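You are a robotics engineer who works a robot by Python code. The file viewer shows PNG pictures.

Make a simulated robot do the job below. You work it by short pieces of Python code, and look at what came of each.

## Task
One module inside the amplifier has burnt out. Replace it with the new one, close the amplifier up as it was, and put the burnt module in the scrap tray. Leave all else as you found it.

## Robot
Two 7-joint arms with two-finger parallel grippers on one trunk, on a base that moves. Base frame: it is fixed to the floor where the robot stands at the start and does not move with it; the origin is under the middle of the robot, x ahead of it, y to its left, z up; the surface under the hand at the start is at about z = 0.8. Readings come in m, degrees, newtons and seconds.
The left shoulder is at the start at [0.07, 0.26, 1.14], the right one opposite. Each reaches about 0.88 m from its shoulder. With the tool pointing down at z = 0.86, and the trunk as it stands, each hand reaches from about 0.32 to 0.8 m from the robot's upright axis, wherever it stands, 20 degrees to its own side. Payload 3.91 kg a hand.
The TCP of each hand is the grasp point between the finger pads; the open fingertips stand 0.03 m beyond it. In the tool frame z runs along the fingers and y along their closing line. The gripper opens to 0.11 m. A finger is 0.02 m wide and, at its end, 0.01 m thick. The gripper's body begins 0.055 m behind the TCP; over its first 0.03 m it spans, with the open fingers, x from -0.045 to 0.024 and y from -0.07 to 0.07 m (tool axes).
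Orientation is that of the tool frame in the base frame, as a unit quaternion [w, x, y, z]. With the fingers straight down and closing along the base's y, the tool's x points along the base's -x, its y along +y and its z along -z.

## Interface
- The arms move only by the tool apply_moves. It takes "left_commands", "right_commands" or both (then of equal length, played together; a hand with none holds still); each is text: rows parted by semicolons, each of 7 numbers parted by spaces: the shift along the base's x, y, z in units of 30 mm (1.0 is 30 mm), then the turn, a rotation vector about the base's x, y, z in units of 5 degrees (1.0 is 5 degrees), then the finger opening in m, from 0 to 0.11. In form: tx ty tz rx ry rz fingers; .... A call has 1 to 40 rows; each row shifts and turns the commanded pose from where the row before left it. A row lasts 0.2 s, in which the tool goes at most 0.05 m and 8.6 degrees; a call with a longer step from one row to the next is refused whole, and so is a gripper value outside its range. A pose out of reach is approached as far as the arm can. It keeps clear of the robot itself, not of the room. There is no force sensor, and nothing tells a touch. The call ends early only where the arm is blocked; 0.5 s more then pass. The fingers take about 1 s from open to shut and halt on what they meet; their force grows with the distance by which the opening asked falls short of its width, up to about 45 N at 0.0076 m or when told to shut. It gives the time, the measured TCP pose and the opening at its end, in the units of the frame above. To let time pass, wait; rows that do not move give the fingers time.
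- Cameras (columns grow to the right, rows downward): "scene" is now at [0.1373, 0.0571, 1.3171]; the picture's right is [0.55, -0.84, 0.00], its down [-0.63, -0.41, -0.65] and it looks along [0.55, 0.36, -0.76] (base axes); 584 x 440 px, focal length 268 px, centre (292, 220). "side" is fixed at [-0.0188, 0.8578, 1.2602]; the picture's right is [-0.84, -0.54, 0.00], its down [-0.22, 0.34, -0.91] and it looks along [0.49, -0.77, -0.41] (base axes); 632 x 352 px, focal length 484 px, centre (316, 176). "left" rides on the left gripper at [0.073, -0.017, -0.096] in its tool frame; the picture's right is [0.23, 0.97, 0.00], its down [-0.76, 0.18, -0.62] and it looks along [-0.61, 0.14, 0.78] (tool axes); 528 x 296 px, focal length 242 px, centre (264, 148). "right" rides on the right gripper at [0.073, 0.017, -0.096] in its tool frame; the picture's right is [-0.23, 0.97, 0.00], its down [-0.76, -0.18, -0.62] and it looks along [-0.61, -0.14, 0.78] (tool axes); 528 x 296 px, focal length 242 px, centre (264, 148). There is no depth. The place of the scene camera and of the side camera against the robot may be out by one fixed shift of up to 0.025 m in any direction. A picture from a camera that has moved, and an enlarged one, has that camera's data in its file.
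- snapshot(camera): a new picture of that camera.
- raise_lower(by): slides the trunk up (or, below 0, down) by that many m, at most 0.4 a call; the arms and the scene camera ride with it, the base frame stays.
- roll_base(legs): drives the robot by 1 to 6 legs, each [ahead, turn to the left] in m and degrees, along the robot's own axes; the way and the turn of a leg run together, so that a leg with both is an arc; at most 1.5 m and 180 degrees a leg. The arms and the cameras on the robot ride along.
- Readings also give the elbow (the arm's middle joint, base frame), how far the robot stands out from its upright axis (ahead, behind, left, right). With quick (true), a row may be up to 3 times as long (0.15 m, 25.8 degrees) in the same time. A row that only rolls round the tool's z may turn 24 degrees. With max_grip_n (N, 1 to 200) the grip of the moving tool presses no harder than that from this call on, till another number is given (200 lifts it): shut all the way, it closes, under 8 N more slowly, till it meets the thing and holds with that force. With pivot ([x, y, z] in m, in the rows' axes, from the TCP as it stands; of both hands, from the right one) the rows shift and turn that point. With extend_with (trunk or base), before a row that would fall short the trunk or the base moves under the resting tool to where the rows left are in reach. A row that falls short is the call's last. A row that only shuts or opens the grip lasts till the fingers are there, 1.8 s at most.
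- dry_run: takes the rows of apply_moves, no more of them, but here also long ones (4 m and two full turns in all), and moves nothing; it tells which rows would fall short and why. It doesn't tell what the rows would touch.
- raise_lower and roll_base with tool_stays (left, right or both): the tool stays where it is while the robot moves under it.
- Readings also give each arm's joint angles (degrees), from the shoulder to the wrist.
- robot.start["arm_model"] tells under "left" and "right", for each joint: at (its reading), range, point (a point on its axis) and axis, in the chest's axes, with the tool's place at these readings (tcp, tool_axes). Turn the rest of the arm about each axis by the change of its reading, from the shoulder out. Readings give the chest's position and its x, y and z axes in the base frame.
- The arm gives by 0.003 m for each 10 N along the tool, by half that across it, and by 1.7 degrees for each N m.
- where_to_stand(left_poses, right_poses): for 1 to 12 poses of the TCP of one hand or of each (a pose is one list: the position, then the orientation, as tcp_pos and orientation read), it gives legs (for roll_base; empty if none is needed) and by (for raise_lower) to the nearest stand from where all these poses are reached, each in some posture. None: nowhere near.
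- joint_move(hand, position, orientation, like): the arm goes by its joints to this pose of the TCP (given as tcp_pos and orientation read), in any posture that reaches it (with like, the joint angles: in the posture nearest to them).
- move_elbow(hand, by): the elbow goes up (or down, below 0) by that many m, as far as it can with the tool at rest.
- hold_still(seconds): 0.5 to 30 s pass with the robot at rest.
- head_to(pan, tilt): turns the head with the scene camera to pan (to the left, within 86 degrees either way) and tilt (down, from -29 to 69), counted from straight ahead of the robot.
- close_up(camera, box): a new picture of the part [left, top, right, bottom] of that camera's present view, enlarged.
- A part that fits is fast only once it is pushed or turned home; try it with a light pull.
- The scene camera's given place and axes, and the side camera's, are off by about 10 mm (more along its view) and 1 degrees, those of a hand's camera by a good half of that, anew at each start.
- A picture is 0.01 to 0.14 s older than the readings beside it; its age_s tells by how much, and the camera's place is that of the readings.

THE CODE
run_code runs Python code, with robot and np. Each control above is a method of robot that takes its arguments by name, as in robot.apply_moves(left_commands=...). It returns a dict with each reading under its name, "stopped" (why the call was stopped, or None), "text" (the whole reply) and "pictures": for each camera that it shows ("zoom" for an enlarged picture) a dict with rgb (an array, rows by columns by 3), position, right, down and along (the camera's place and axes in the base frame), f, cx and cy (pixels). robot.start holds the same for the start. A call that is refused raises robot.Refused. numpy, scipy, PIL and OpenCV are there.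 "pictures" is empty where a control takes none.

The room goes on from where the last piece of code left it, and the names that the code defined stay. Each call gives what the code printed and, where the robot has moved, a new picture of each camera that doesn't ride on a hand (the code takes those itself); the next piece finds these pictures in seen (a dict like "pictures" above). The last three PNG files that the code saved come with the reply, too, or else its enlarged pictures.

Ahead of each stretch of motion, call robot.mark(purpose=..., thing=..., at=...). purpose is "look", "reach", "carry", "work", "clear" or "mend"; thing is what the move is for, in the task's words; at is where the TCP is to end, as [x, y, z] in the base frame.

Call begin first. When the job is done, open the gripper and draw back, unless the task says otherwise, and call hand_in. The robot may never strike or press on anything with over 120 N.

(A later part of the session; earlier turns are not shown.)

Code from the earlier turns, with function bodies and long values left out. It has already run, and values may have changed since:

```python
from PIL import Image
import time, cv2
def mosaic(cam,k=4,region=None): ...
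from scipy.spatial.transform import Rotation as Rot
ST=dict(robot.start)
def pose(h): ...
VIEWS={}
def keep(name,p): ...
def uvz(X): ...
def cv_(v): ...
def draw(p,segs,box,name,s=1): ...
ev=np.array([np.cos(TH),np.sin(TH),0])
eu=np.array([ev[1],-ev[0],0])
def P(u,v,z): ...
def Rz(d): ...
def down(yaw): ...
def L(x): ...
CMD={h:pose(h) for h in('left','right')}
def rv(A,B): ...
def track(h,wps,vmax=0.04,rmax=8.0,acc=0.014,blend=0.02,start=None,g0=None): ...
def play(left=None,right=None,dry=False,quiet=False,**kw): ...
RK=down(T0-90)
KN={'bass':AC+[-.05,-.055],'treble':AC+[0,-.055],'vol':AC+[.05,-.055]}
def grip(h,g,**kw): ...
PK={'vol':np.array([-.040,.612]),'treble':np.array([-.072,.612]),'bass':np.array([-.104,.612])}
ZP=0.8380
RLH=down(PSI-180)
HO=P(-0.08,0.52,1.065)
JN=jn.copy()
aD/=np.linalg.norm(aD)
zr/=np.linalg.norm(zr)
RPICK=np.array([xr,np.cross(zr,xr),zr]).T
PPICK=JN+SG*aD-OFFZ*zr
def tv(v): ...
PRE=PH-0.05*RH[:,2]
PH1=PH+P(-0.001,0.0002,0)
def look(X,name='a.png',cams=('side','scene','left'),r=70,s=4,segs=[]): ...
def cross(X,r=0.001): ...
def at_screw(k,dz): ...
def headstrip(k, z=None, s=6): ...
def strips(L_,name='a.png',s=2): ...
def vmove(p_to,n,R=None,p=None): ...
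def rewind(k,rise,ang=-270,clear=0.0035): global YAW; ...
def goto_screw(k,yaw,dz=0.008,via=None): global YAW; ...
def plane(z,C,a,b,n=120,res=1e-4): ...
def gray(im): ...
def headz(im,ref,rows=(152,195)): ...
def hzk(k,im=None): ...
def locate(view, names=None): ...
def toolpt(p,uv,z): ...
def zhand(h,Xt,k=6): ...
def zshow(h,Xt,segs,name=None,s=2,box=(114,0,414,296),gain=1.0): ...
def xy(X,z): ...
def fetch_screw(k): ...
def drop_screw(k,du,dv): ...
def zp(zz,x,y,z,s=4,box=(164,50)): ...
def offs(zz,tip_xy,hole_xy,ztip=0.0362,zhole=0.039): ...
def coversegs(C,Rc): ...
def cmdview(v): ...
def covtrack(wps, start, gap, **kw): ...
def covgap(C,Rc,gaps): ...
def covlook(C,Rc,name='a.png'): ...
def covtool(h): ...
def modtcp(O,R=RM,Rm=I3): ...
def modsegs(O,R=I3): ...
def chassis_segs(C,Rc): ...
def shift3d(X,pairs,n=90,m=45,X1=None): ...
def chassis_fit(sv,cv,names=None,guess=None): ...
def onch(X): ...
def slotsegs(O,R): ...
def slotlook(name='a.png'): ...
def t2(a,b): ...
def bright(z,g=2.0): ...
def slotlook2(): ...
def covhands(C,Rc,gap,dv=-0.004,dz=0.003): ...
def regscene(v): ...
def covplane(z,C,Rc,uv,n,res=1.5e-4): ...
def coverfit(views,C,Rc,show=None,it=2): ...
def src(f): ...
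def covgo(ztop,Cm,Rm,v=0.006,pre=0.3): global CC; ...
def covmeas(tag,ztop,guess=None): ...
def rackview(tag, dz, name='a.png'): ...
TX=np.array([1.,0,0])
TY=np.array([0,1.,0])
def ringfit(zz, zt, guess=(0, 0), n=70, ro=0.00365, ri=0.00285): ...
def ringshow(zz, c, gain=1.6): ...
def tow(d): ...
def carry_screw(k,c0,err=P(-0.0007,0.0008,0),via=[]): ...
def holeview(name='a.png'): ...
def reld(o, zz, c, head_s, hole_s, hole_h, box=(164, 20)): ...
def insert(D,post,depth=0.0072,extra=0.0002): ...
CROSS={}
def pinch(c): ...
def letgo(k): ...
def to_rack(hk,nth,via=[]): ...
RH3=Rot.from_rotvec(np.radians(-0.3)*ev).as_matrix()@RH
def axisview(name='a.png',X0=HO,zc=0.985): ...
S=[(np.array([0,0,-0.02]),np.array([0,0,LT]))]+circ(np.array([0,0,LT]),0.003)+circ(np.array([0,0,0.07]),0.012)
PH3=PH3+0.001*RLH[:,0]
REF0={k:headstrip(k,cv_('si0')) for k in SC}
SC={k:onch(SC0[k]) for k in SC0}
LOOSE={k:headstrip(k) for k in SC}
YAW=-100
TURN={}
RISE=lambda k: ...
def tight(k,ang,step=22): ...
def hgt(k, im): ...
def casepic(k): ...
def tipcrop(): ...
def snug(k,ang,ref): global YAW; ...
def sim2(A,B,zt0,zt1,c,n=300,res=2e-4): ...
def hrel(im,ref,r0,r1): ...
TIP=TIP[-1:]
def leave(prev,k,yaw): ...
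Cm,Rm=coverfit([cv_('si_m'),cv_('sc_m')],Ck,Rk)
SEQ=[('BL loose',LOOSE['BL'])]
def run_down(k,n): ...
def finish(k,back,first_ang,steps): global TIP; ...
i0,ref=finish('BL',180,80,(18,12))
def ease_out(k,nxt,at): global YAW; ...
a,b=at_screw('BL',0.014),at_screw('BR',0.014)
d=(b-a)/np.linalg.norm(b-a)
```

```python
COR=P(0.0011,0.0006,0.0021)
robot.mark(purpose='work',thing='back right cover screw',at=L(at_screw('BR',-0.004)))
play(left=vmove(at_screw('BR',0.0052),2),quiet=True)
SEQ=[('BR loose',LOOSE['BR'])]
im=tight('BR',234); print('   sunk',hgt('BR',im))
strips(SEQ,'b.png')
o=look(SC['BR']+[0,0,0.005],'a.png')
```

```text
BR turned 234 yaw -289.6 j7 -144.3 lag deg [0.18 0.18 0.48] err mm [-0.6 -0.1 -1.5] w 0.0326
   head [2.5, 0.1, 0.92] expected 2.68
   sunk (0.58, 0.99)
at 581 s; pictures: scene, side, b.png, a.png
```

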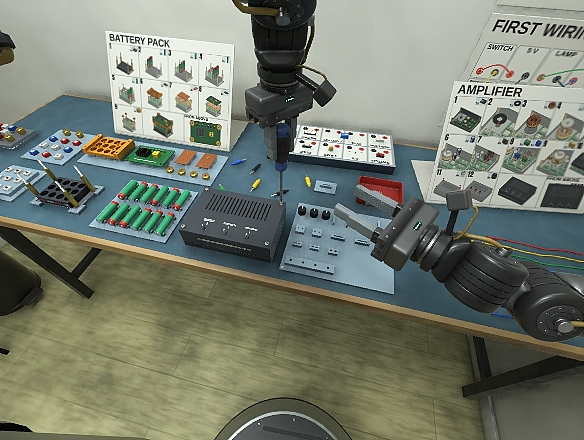

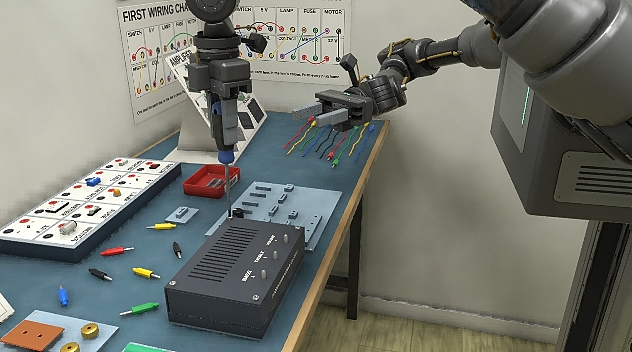

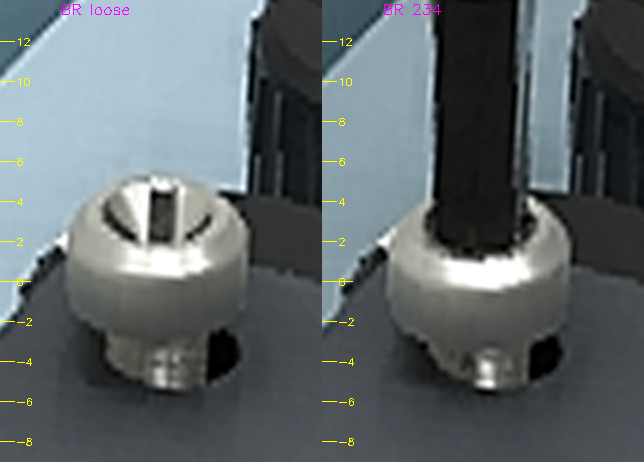

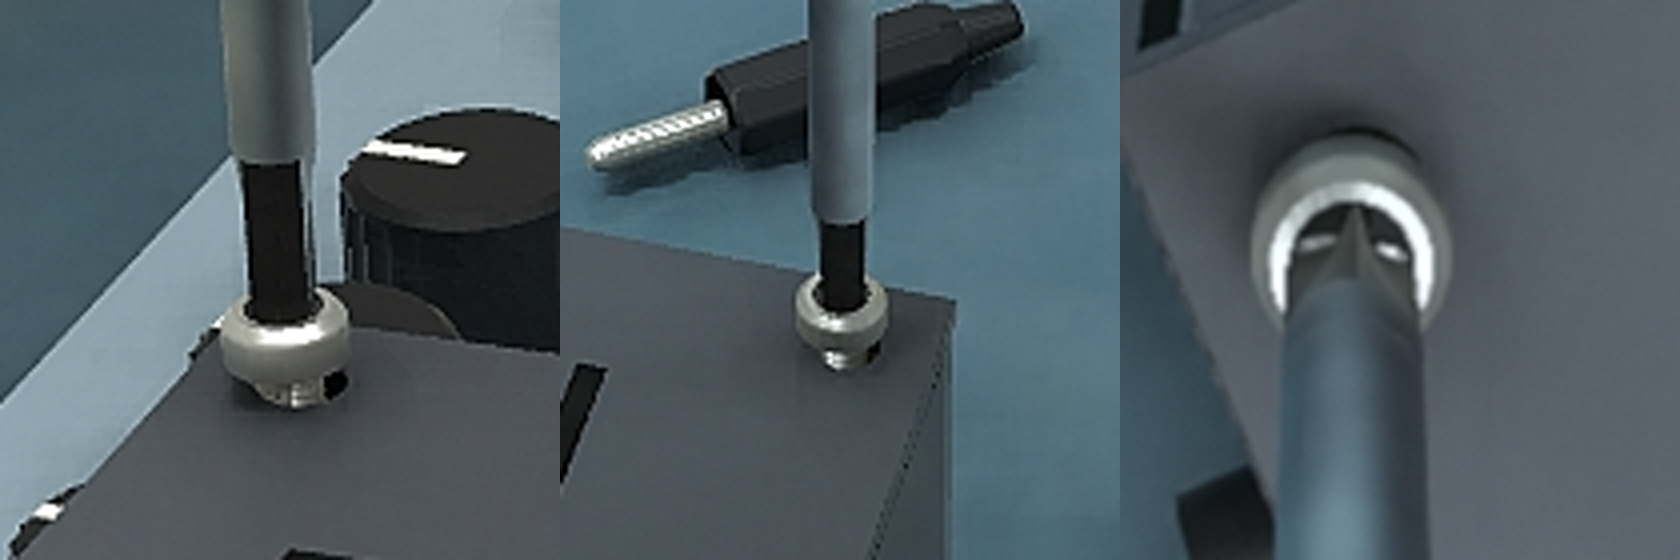

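```python
run_down('BR',4)
i0,ref=finish('BR',180,150,(16,14))
```

```text
BR turned 504 yaw -289.6 j7 -144.7 lag deg [0.4  0.25 0.8 ] err mm [-1.8 -1.6 -0.6] w 0.0326
   head [2.0, 0.1, 0.92] expected 2.08
   sunk (1.14, 0.99)
BR turned 774 yaw -289.6 j7 -144.9 lag deg [0.65 0.21 0.64] err mm [-0.6 -1.  -1.3] w 0.0326
   head [1.3, 0.0, 0.93] expected 1.48
   sunk (1.7, 0.99)
BR turned 1044 yaw -289.6 j7 -144.7 lag deg [0.29 0.21 0.96] err mm [-0.5 -0.9 -0.4] w 0.0326
   head [0.7, 0.0, 0.94] expected 0.88
   sunk (2.31, 0.99)
BR turned 1314 yaw -289.6 j7 -144.7 lag deg [0.3  0.58 0.89] err mm [-1.2 -1.1 -0.8] w 0.0326
   head [0.1, 0.0, 0.94] expected 0.28
   sunk (2.93, 0.99)
BR turned 1464 yaw -259.6 j7 -114.8 lag deg [0.29 0.19 1.21] err mm [-2.3 -0.2  0.2] w 0.0326
   head [-0.2, 0.0, 0.94] expected -0.05
   since 1314 (0.31, 0.99) nominal 0.33
BR 1480 j7 -130.5 lag [0.42 0.45 1.47] err [-1.8 -0.2  0.2] w 0.0326 sunk (3.24, 0.98) case moved [0. 0.]
   since 1314 (0.31, 0.99) nominal 0.37
at 619 s; pictures: scene, side, b.png, a.png
```

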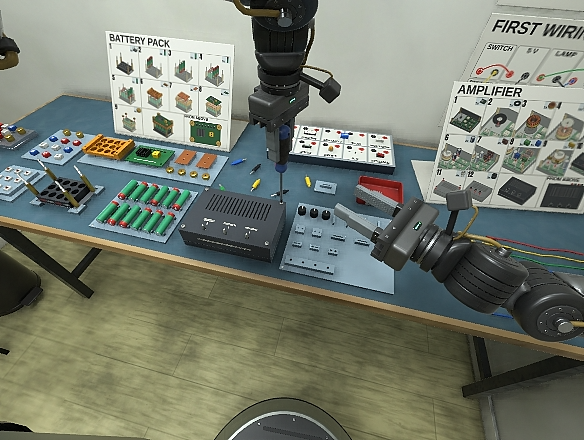

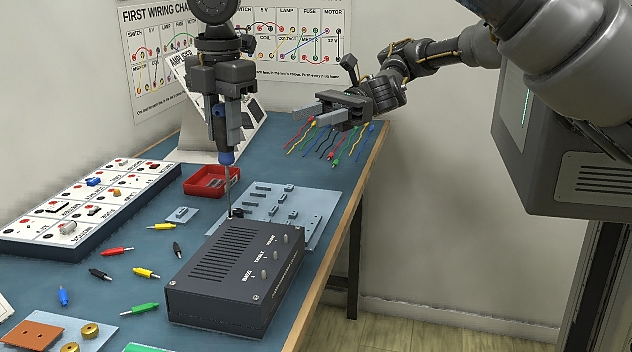

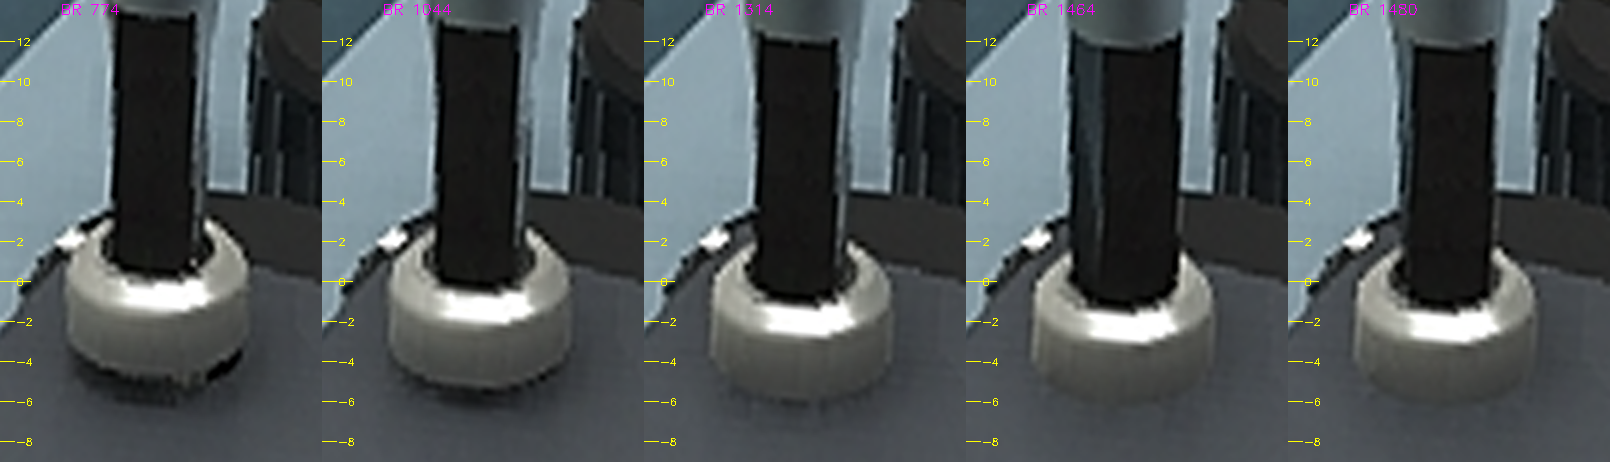

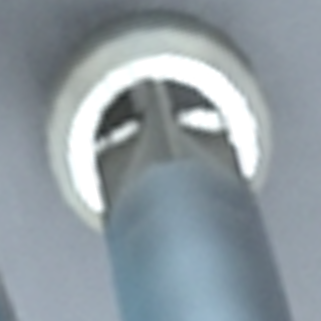

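```python
lag,mv=snug('BR',8,ref); print(hrel(SEQ[-1][1],i0,145,195),'nominal',round((-TURN['BR']-1314)/450,2))
ease_out('BR','screwdriver back to the right hand',HO)
now={k:headstrip(k) for k in SC}
strips([(k+' orig',REF0[k]) for k in SC]+[('',REF0['FR']*0)]+[(k+' now',now[k]) for k in SC],'c.png')
print({k:[float(x) for x in headz(now[k],REF0[k],(150,200))] for k in SC})
```

```text
BR 1488 j7 -137.5 lag [0.24 0.34 1.58] err [-1.4  0.9 -0.8] w 0.0326 sunk (3.24, 0.98) case moved [0. 0.]
(0.31, 1.0) nominal 0.39
left 7 rows; uvz [-0.1493  0.5767  1.0418] err mm [-1.8 -0.4 -5.8] deg [0.21 0.09 0.57] w 0.0326 q [127.8, 2.6, -131.2, 79.7, -58.2, 43.5, -134.2] t 621.3
unloaded (3.25, 0.98)
{'FR': [-0.2, 0.0, 0.92], 'BR': [-0.1, 0.2, 0.95], 'BL': [0.1, 0.1, 0.91], 'FL': [-0.2, -0.4, 0.83]}
at 621 s; pictures: scene, side, b.png, a.png, c.png
```

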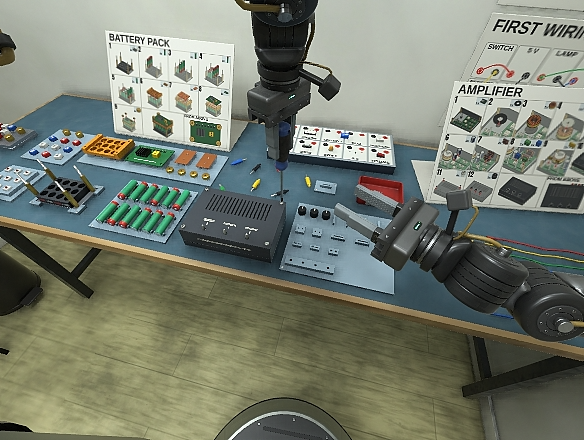

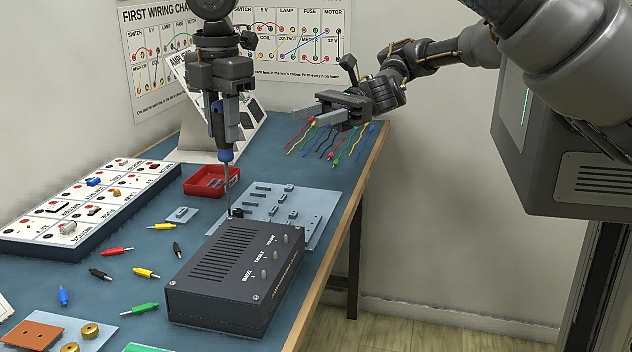

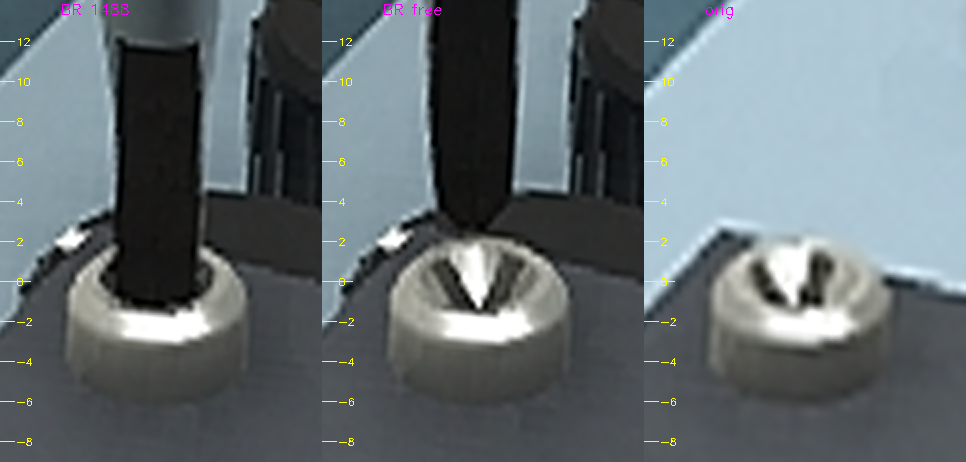

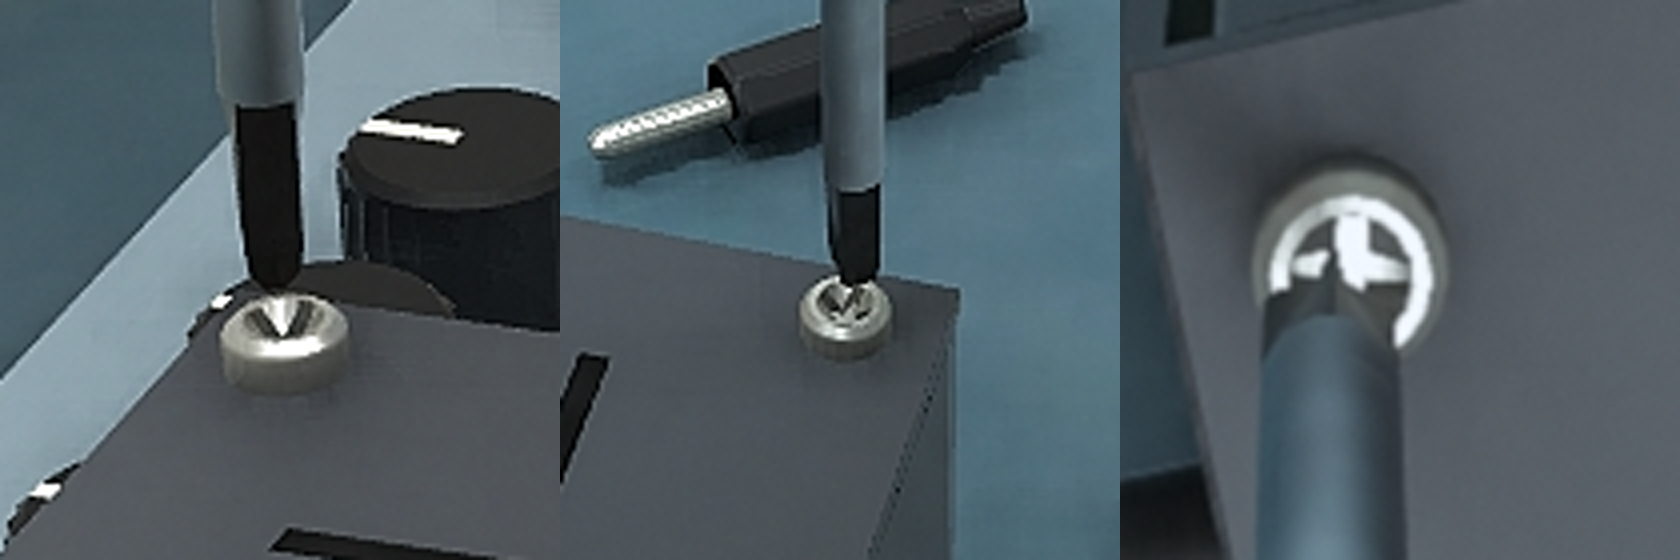

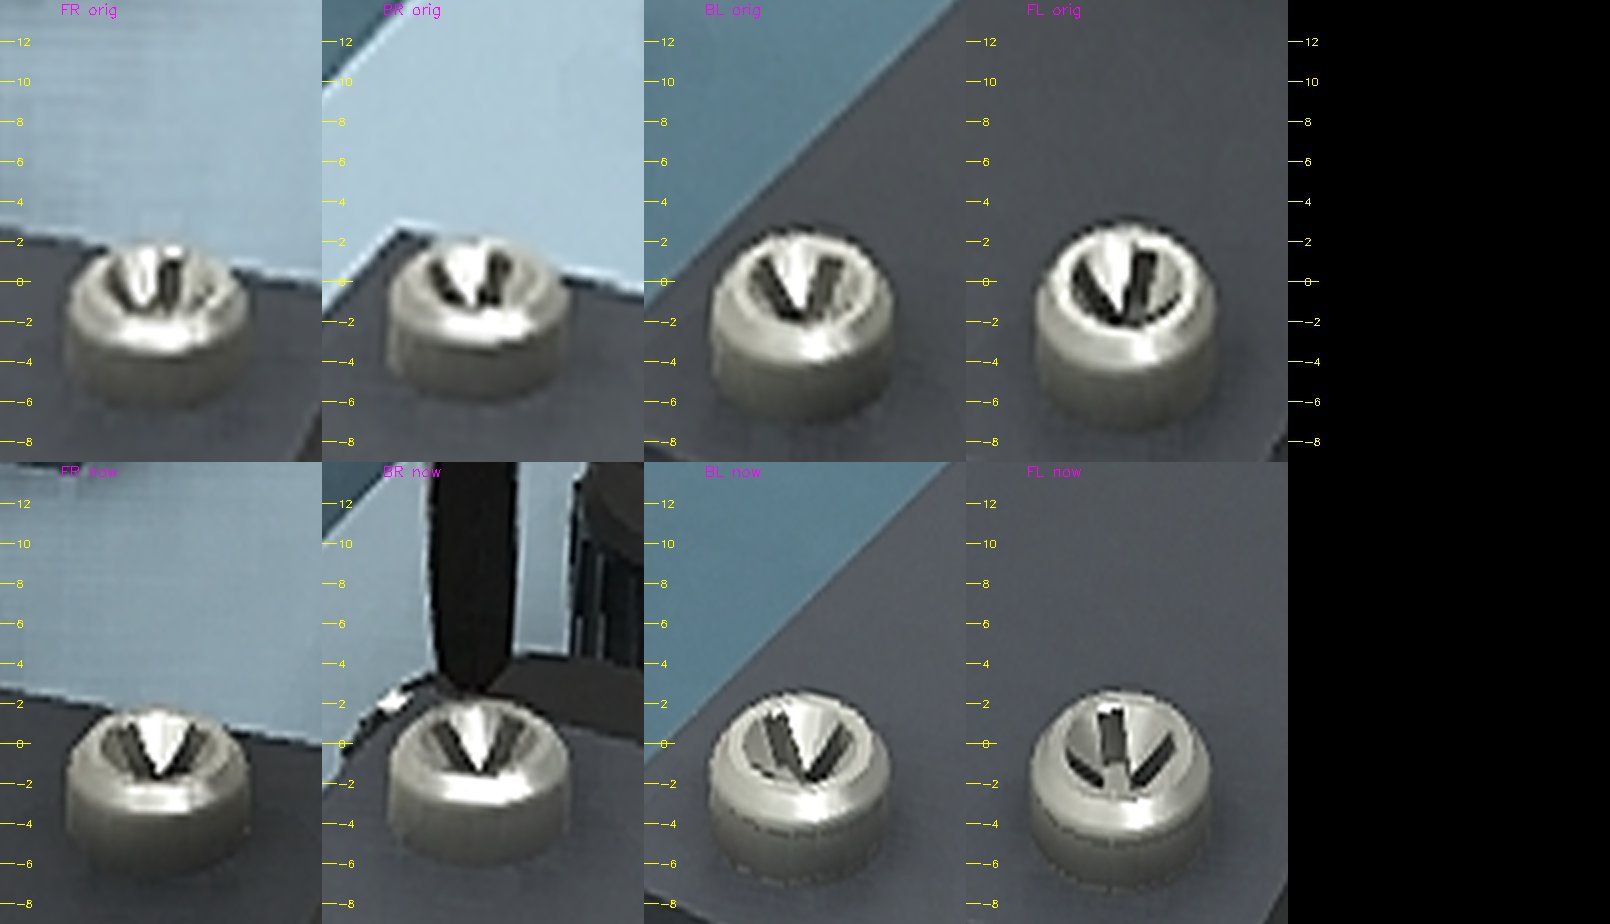

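```python
p,R=CMD['left']; CMD['left']=(p+P(-0.0012,-0.0004,-0.0045),Rot.from_rotvec(np.radians(P(0.15,0.1,0.5))).as_matrix()@R)
HO2=P(-0.0793,0.5197,1.065)
p0,R0_=CMD['left']; mid=xy(p0+P(0.006,-0.005,0),1.060)
Rmid=Rz(20)@R0_
tl=track('left',[dict(p=mid,R=Rmid,v=0.012),dict(p=0.5*(mid+HO2)+[0,0,0.003],R=down(-180)),dict(p=HO2,R=RLH)],rmax=19,vmax=0.025,acc=0.008,blend=0.008)
play(left=tl,quick=True); YAW=-100
robot.mark(purpose='reach',thing='screwdriver',at=L(PH3))
e=pose('left')[0]-HO2; print('left off',uvz(e)*1000)
PH4=PH3+0.6*e+P(0.0003,0,0.0005)
play(right=track('right',[dict(p=PH4)],vmax=0.022,acc=0.007))
keep('R_h',mosaic('right',2)); keep('L_v',mosaic('left',4))
i1=draw(tv('L_v'),S,(700,0,1500,900),None,1); i2=draw(tv('L_h'),S,(700,0,1500,900),None,1); Image.fromarray(np.hstack([i1,i2])).save('b.png')
Image.fromarray(np.hstack([VIEWS['R_h']['rgb'][:,200:900],VIEWS['R_f']['rgb'][:,200:900]])).save('a.png')
```

```text
left 12 rows; uvz [-0.0787  0.5215  1.0645] err mm [ 0.6  1.8 -0.5] deg [0.21 0.09 0.43] w 0.0326 q [127.0, 1.5, -113.6, 86.3, -70.4, 38.1, 52.2] t 624.1
left off [ 0.5503  1.8137 -0.5   ]
right 7 rows; uvz [-0.0631  0.5119  1.0148] err mm [-1.2  0.   1.6] deg [-0.28 -0.08 -0.44] w 0.0506 q [70.4, 33.6, -94.9, 123.2, 17.1, -29.3, -115.5] t 625.9
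at 626 s; pictures: scene, side, b.png, a.png
```

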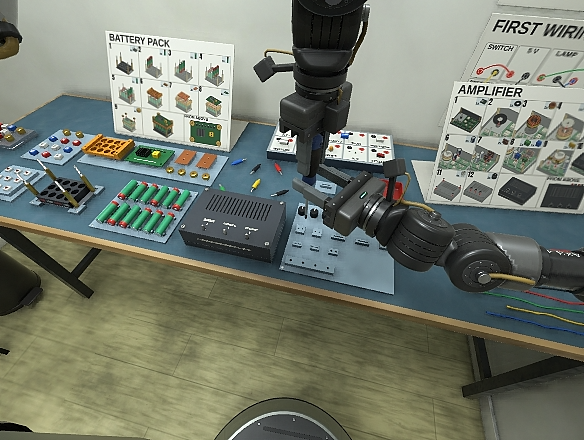

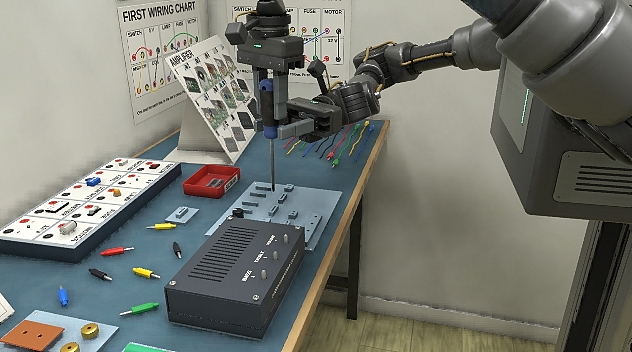

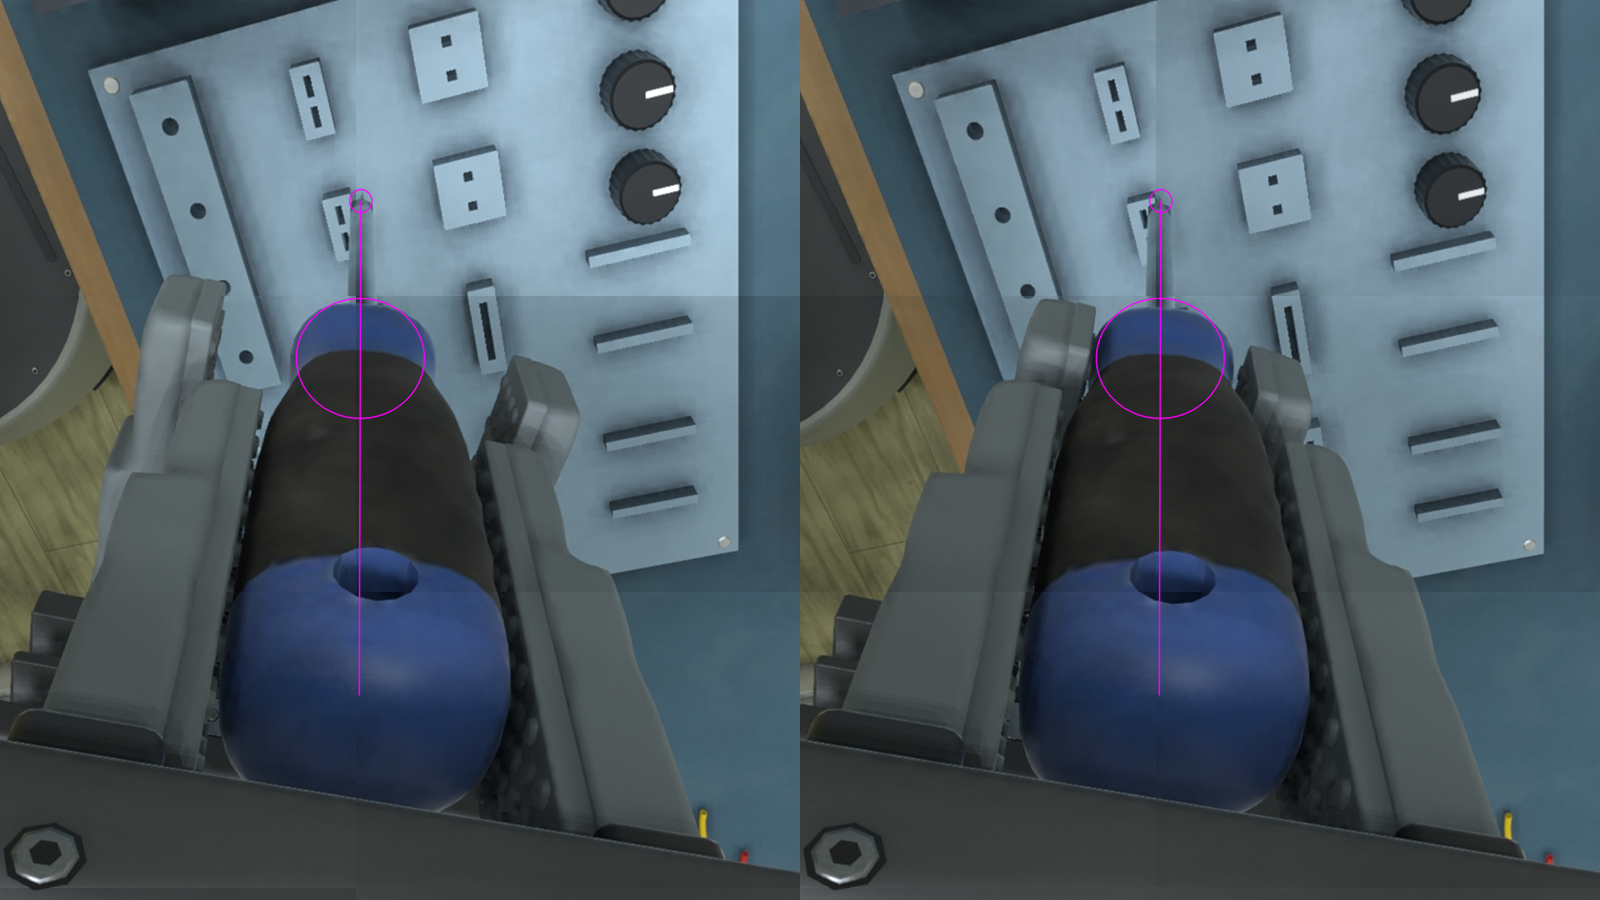

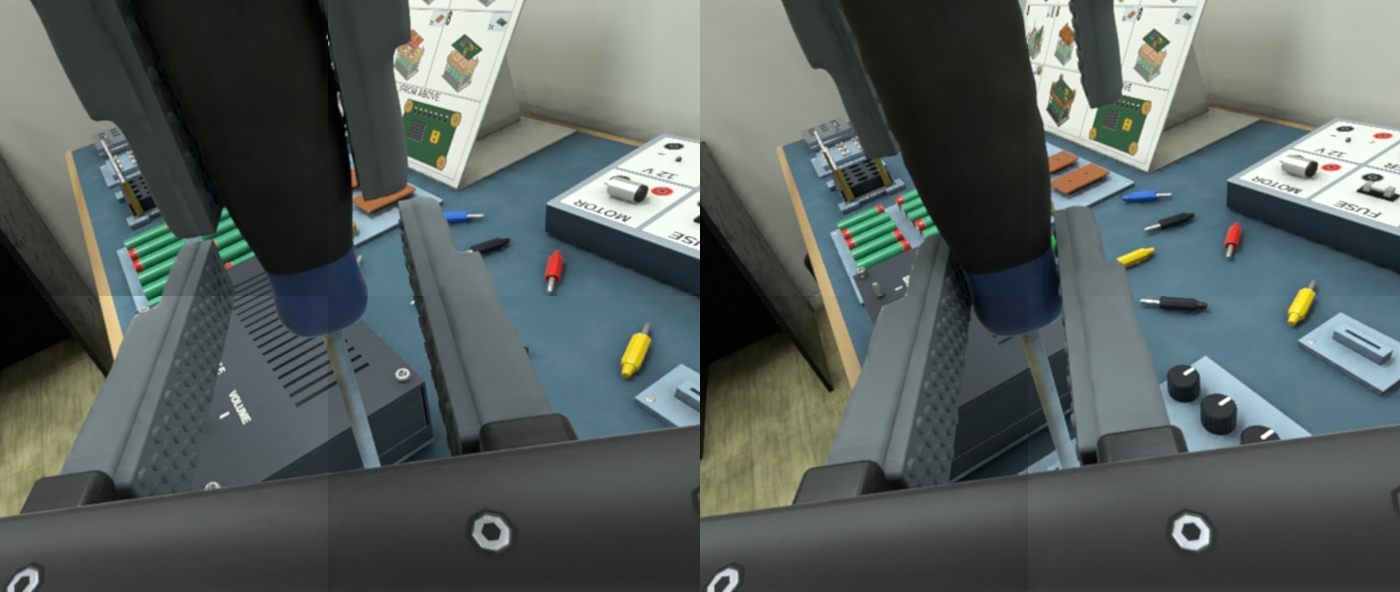

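```python
PH4=PH4+0.0011*RH3[:,1]
play(right=[(PH4,RH3,0.044),(PH4,RH3,0.0)],max_grip_n=200)
assert 0.024<ST['right_grip_width']<0.029
grip('left',0.056)
PL=PPICK+P(0.001,0,0.0009)
robot.mark(purpose='carry',thing='screwdriver back to its place',at=L(PL))
tr=track('right',[dict(p=PRE+(PH4-PH1),v=0.02),dict(p=PL+[0,0,0.065],R=RPICK),dict(p=PL+[0,0,0.008],v=0.014)],rmax=7.5,vmax=0.035,acc=0.008,blend=0.012)
play(right=tr)
keep('R_i',mosaic('right',2))
Image.fromarray(np.hstack([VIEWS['R_i']['rgb'][:,200:900],VIEWS['R4']['rgb'][::2,::2][:,200:900]])).save('b.png')
o=look(JN+0.02*aD,'a.png',cams=('side','scene'),r=170,s=2)
```

```text
right 2 rows; uvz [-0.0622  0.5111  1.013 ] err mm [-0.8 -1.7 -0.2] deg [-0.31 -0.01  0.08] w 0.026 q [70.4, 33.9, -94.9, 123.1, 16.9, -28.7, -115.3] t 626.9
left 1 rows; uvz [-0.0788  0.5197  1.0656] err mm [0.5 0.  0.6] deg [-0.11 -0.04  0.34] w 0.0556 q [126.9, 1.5, -113.5, 86.1, -70.4, 38.4, 52.0] t 627.6
right 24 rows; uvz [0.2125 0.5749 0.8417] err mm [-2.2 -2.  -0.6] deg [-0.02  0.1  -0.1 ] w 0.026 q [105.1, 28.5, -125.0, 97.0, -60.3, 6.4, -12.6] t 633.4
at 633 s; pictures: scene, side, b.png, a.png
```

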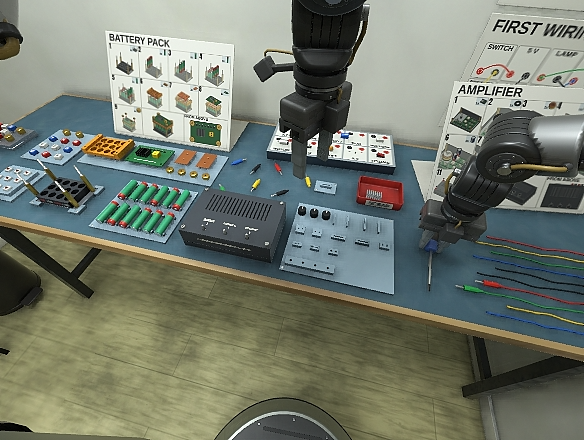

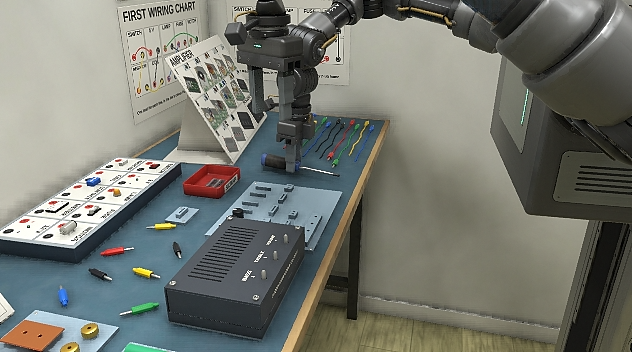

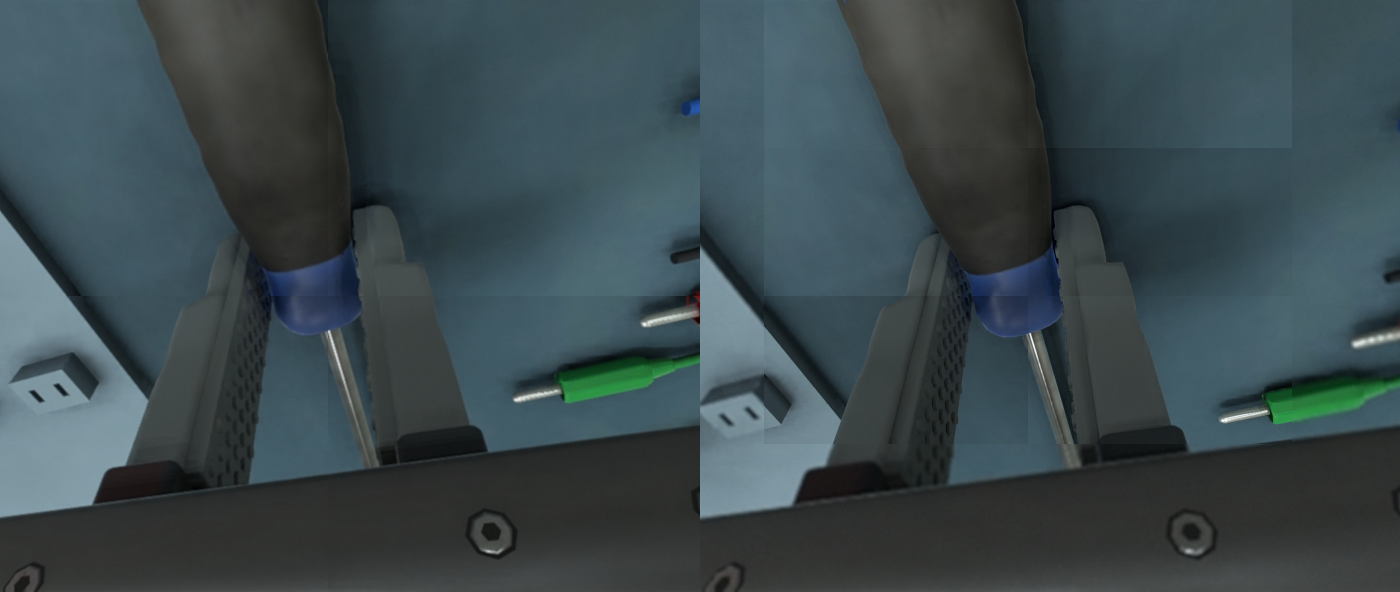

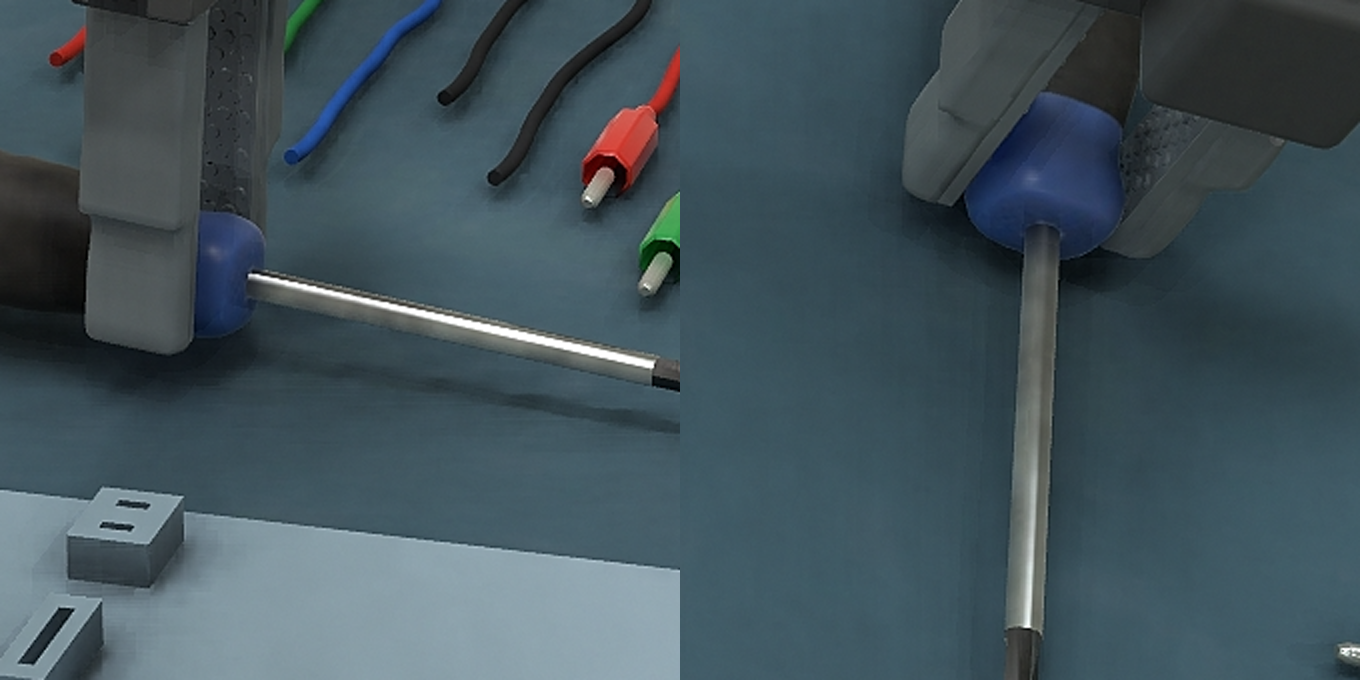

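```python
PL2=PL+P(0.0005,0.001,-0.0005)
play(right=track('right',[dict(p=PL2)],vmax=0.003))
robot.mark(purpose='clear',thing='screwdriver',at=L(PL2-0.11*zr))
play(right=[(PL2,RPICK,0.034),(PL2,RPICK,0.048)])
keep('L_w',mosaic('left',4)); t,R=locate('L_w'); print('true TCP - cmd mm',np.round(uvz(t-CMD['left'][0])*1000,2),'deg',np.round(np.degrees(uvz(rv(CMD['left'][1],R))),2))
keep('sc_w',mosaic('scene',6,(170,160,365,290))); regscene('sc_w'); keep('si_w',mosaic('side',6,(158,175,340,352)))
Cw,Rw=coverfit([cv_('si_w'),cv_('sc_w')],Cm,Rm)
T=[]
for v in('L_w','sc_w'):
    row=[]
    for k in PK:
        X=P(PK[k][0],PK[k][1],0.8225); im=np.ascontiguousarray(plane(bright(cv_(v),2.0),X,eu,ev,160,1e-4)); cv2.circle(im,(160,160),105,(255,0,255),1); cv2.line(im,(160,0),(160,40),(255,0,255),1); row.append(im)
    T.append(np.hstack(row))
Image.fromarray(cv2.resize(np.vstack(T),None,fx=1.5,fy=1.5)).save('a.png')
print(PK,{k:uvz(v) for k,v in KN.items()})
for v in('Lk0','Lk1','Lk2','Lk3','Lg_treble','Lp_treble','Lr_treble','Lg_bass','Lp_bass','Lr_bass'):
    s=VIEWS[v]['state']; print(v,VIEWS[v]['k'],'t',s['t'],'L',uvz(np.array(s['left_tcp_pos'])),s['left_grip_width'])
o=look(JN+0.02*aD,'b.png',cams=('side','scene'),r=170,s=2)
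```

```text
right 3 rows; uvz [0.2151 0.577  0.8332] err mm [-0.1 -0.8 -0.6] deg [-0.18 -0.11  0.01] w 0.026 q [104.1, 28.4, -125.2, 96.2, -59.8, 6.0, -13.2] t 634.3
right 2 rows; uvz [0.2121 0.576  0.8331] err mm [-3.1 -1.8 -0.7] deg [-0.18 -0.1  -0.11] w 0.0484 q [104.0, 28.3, -125.2, 96.1, -59.7, 5.9, -13.1] t 635.4
L_w median shift [ 1.5701 -3.8253] 10 of 10
true TCP - cmd mm [0.15 0.41 0.3 ] deg [-0.26  0.05  0.39]
sc_w median shift [0.0964 0.1479] 13 of 13
patches [9, 9] rms 0.07 mm C [-0.2438  0.5149  0.8648] rot uvz deg [-0.0361  0.0027 -0.0573]
Traceback (most recent call last):
  File "code147", line 15, in <module>
    print(PK,{k:uvz(v) for k,v in KN.items()})
                ~~~^^^
  File "code10", line 74, in uvz
    def uvz(X): return np.array([X@eu,X@ev,X[2]])
                                 ~^~~
ValueError: matmul: Input operand 1 has a mismatch in its core dimension 0, with gufunc signature (n?,k),(k,m?)->(n?,m?) (size 3 is different from 2)
at 635 s; pictures: scene, side, a.png
```

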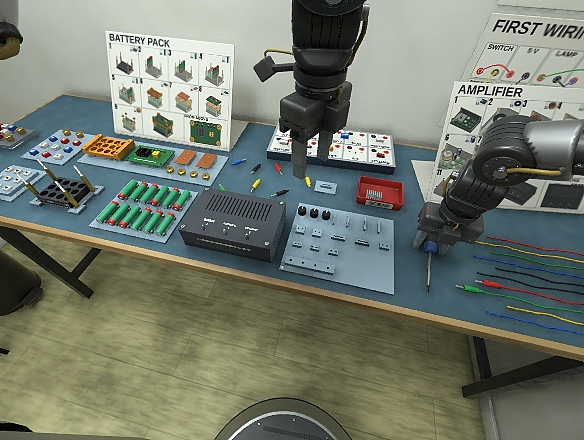

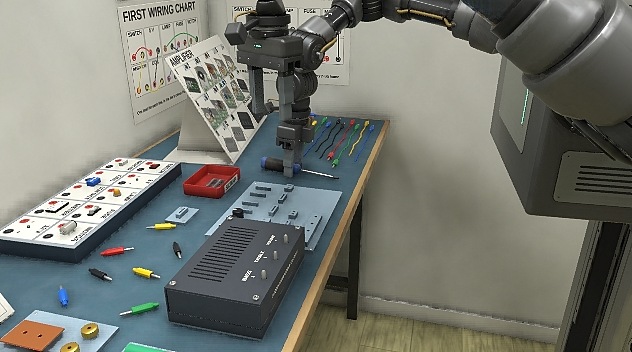

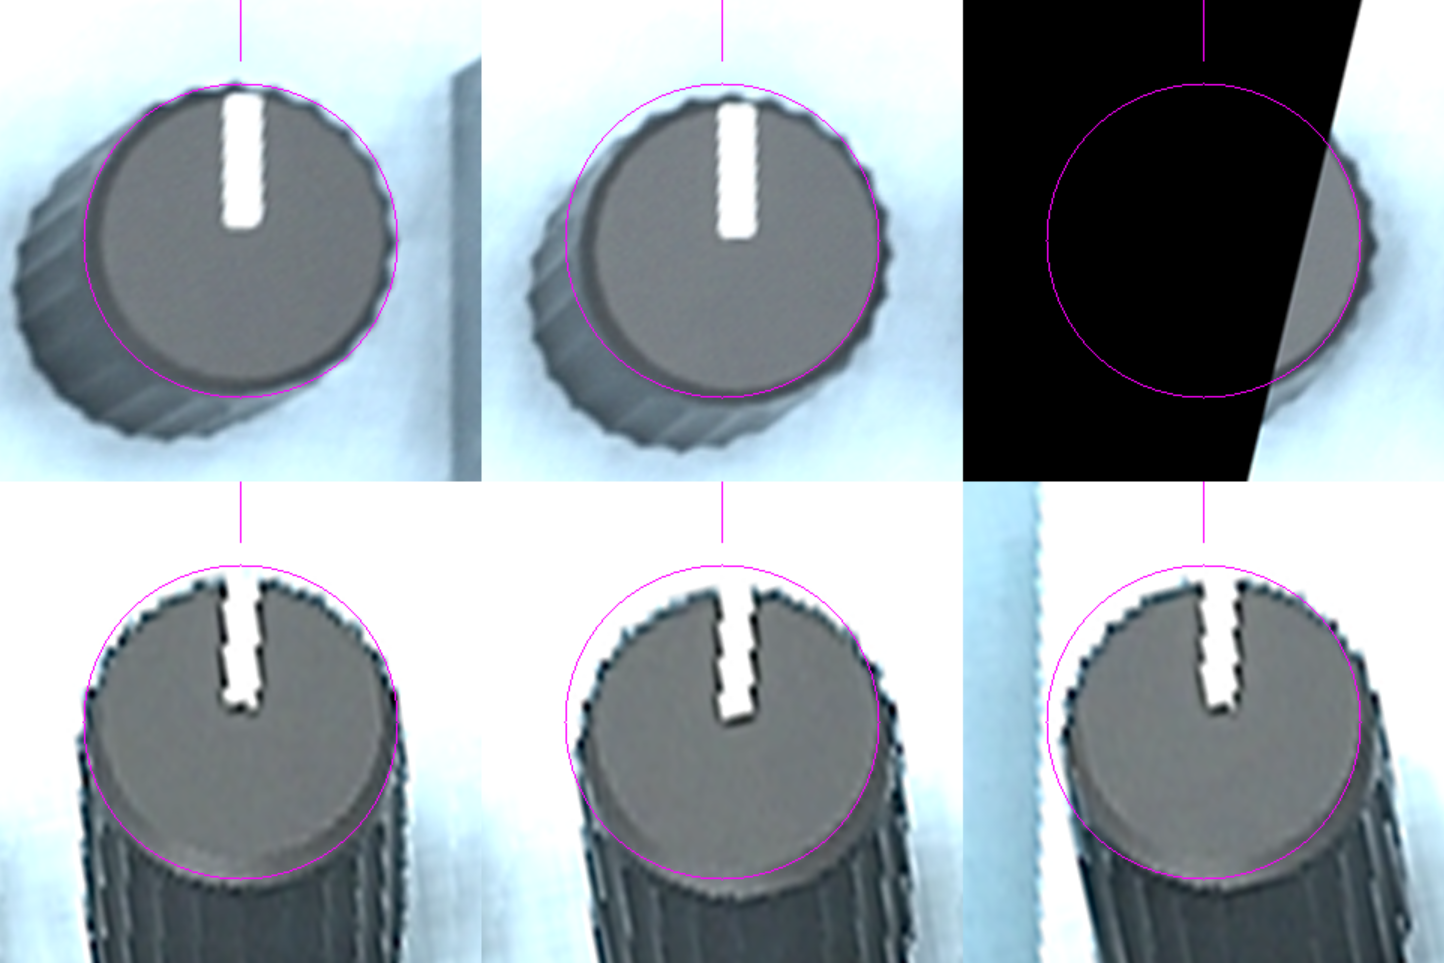

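```python
print(PK,KN)
for v in('Lk0','Lk1','Lk2','Lk3','Lg_treble','Lp_treble','Lr_treble','Lg_bass','Lp_bass','Lr_bass'):
    s=VIEWS[v]['state']; print(v,VIEWS[v]['k'],'t',s['t'],'L',uvz(np.array(s['left_tcp_pos'])),s['left_grip_width'])
PKN={'vol':P(-0.0398,0.6121,0),'treble':P(-0.071,0.6114,0),'bass':P(-0.1029,0.6119,0)}
p,R=CMD['left']; CMD['left']=(p,Rot.from_rotvec(np.radians(P(-0.1,0.03,0.38))).as_matrix()@R)
G=xy(PKN['vol'],ZP)
tl=track('left',[dict(p=xy(G,0.90),R=RK,g=0.036),dict(p=xy(G,0.86),v=0.02),dict(p=G,v=0.008)],vmax=0.035,acc=0.009,blend=0.015)
tr=track('right',[dict(p=PL2-0.03*zr,v=0.012),dict(p=PL2-0.13*zr+P(0.0,-0.02,0))],vmax=0.025,acc=0.007)
robot.mark(purpose='reach',thing='volume knob',at=L(G))
play(left=tl,right=tr)
def knobfit(zt,tag=None):
    # centre of the knob's top in the tool frame, from its white pointer (2.7 x 9 mm, inner end 0.8 mm from the centre)
    zz=zhand('left',np.array([0,0,zt]),3); im=plane(zz,np.array([0,0,zt]),TX,TY,160,1e-4); g=gray(im)
    m=(g>0.5*(np.percentile(g[100:220,100:220],30)+g[40:200,120:200].max())).astype(np.uint8); n,lab,st,ce=cv2.connectedComponentsWithStats(m)
    i=min([j for j in range(1,n) if 1200<st[j,4]<4000],key=lambda j:np.hypot(ce[j][0]-160,ce[j][1]-108))
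    ys,xs=np.nonzero(lab==i); ang=np.degrees(np.arctan(np.polyfit(-ys,xs,1)[0]))
    c=np.array([(ce[i][0]-160)*1e-4,(160-ce[i][1])*1e-4-0.0053,zt]); im=np.ascontiguousarray(bright(dict(rgb=im),1.8)['rgb'])
    cv2.circle(im,(int(round(160+c[0]*1e4)),int(round(160-c[1]*1e4))),98,(255,0,255),1); print('knob in tool mm',np.round(c*1000,2),'pointer deg',round(ang,1),'size',st[i,2:5]); return c,im
try:
    c,im=knobfit(ZP-0.8225); Image.fromarray(cv2.resize(im,None,fx=2,fy=2)).save('b.png')
except Exception as e: print(e)
keep('Lv0',mosaic('left',2)); k_=VIEWS['Lr_treble']['k']
Image.fromarray(np.hstack([VIEWS['Lv0']['rgb'][:,200:900],cv2.resize(VIEWS['Lr_treble']['rgb'],(1056,592),interpolation=cv2.INTER_AREA)[:,200:900]])).save('a.png')
o=look(JN+0.02*aD,'c.png',cams=('side','scene'),r=170,s=2)
```

```text
{'vol': array([-0.04 ,  0.612]), 'treble': array([-0.072,  0.612]), 'bass': array([-0.104,  0.612])} {'bass': array([-0.2978,  0.4615]), 'treble': array([-0.2478,  0.4615]), 'vol': array([-0.1978,  0.4615])}
Lk0 4 t 14.1 L [-0.1969  0.461   0.8987] 0.0211
Lk1 4 t 15.8 L [-0.1978  0.4616  0.9301] 0.0211
Lk2 4 t 18.6 L [-0.0392  0.6127  0.8401] 0.0211
Lk3 4 t 19.1 L [-0.0396  0.6115  0.841 ] 0.0362
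Lg_treble 4 t 24.2 L [-0.2484  0.4623  0.8982] 0.0213
Lp_treble 4 t 25.7 L [-0.2477  0.4624  0.9263] 0.0213
Lr_treble 4 t 29.4 L [-0.0719  0.6113  0.8381] 0.0359
Lg_bass 4 t 33.7 L [-0.2979  0.4616  0.8982] 0.0211
Lp_bass 4 t 35.2 L [-0.2972  0.4615  0.9269] 0.0211
Lr_bass 4 t 38.9 L [-0.1039  0.6128  0.8382] 0.036
left 13 rows; uvz [-0.04    0.6112  0.8381] err mm [-0.2 -0.9  0.1] deg [ 0.28  0.2  -0.09] w 0.0354 q [97.3, -14.1, -125.7, 49.8, -64.3, 28.6, 63.8] t 638.4
right 13 rows; uvz [0.2136 0.5497 0.9622] err mm [-0.7 -0.  -1.3] deg [-0.18 -0.1  -0.11] w 0.0484 q [119.2, 31.2, -120.6, 106.1, -68.7, 16.3, -7.7] t 638.4
knob in tool mm [-0.08  0.17 15.5 ] pointer deg 0.3 size [  21   85 1740]
at 638 s; pictures: scene, side, b.png, a.png, c.png
```

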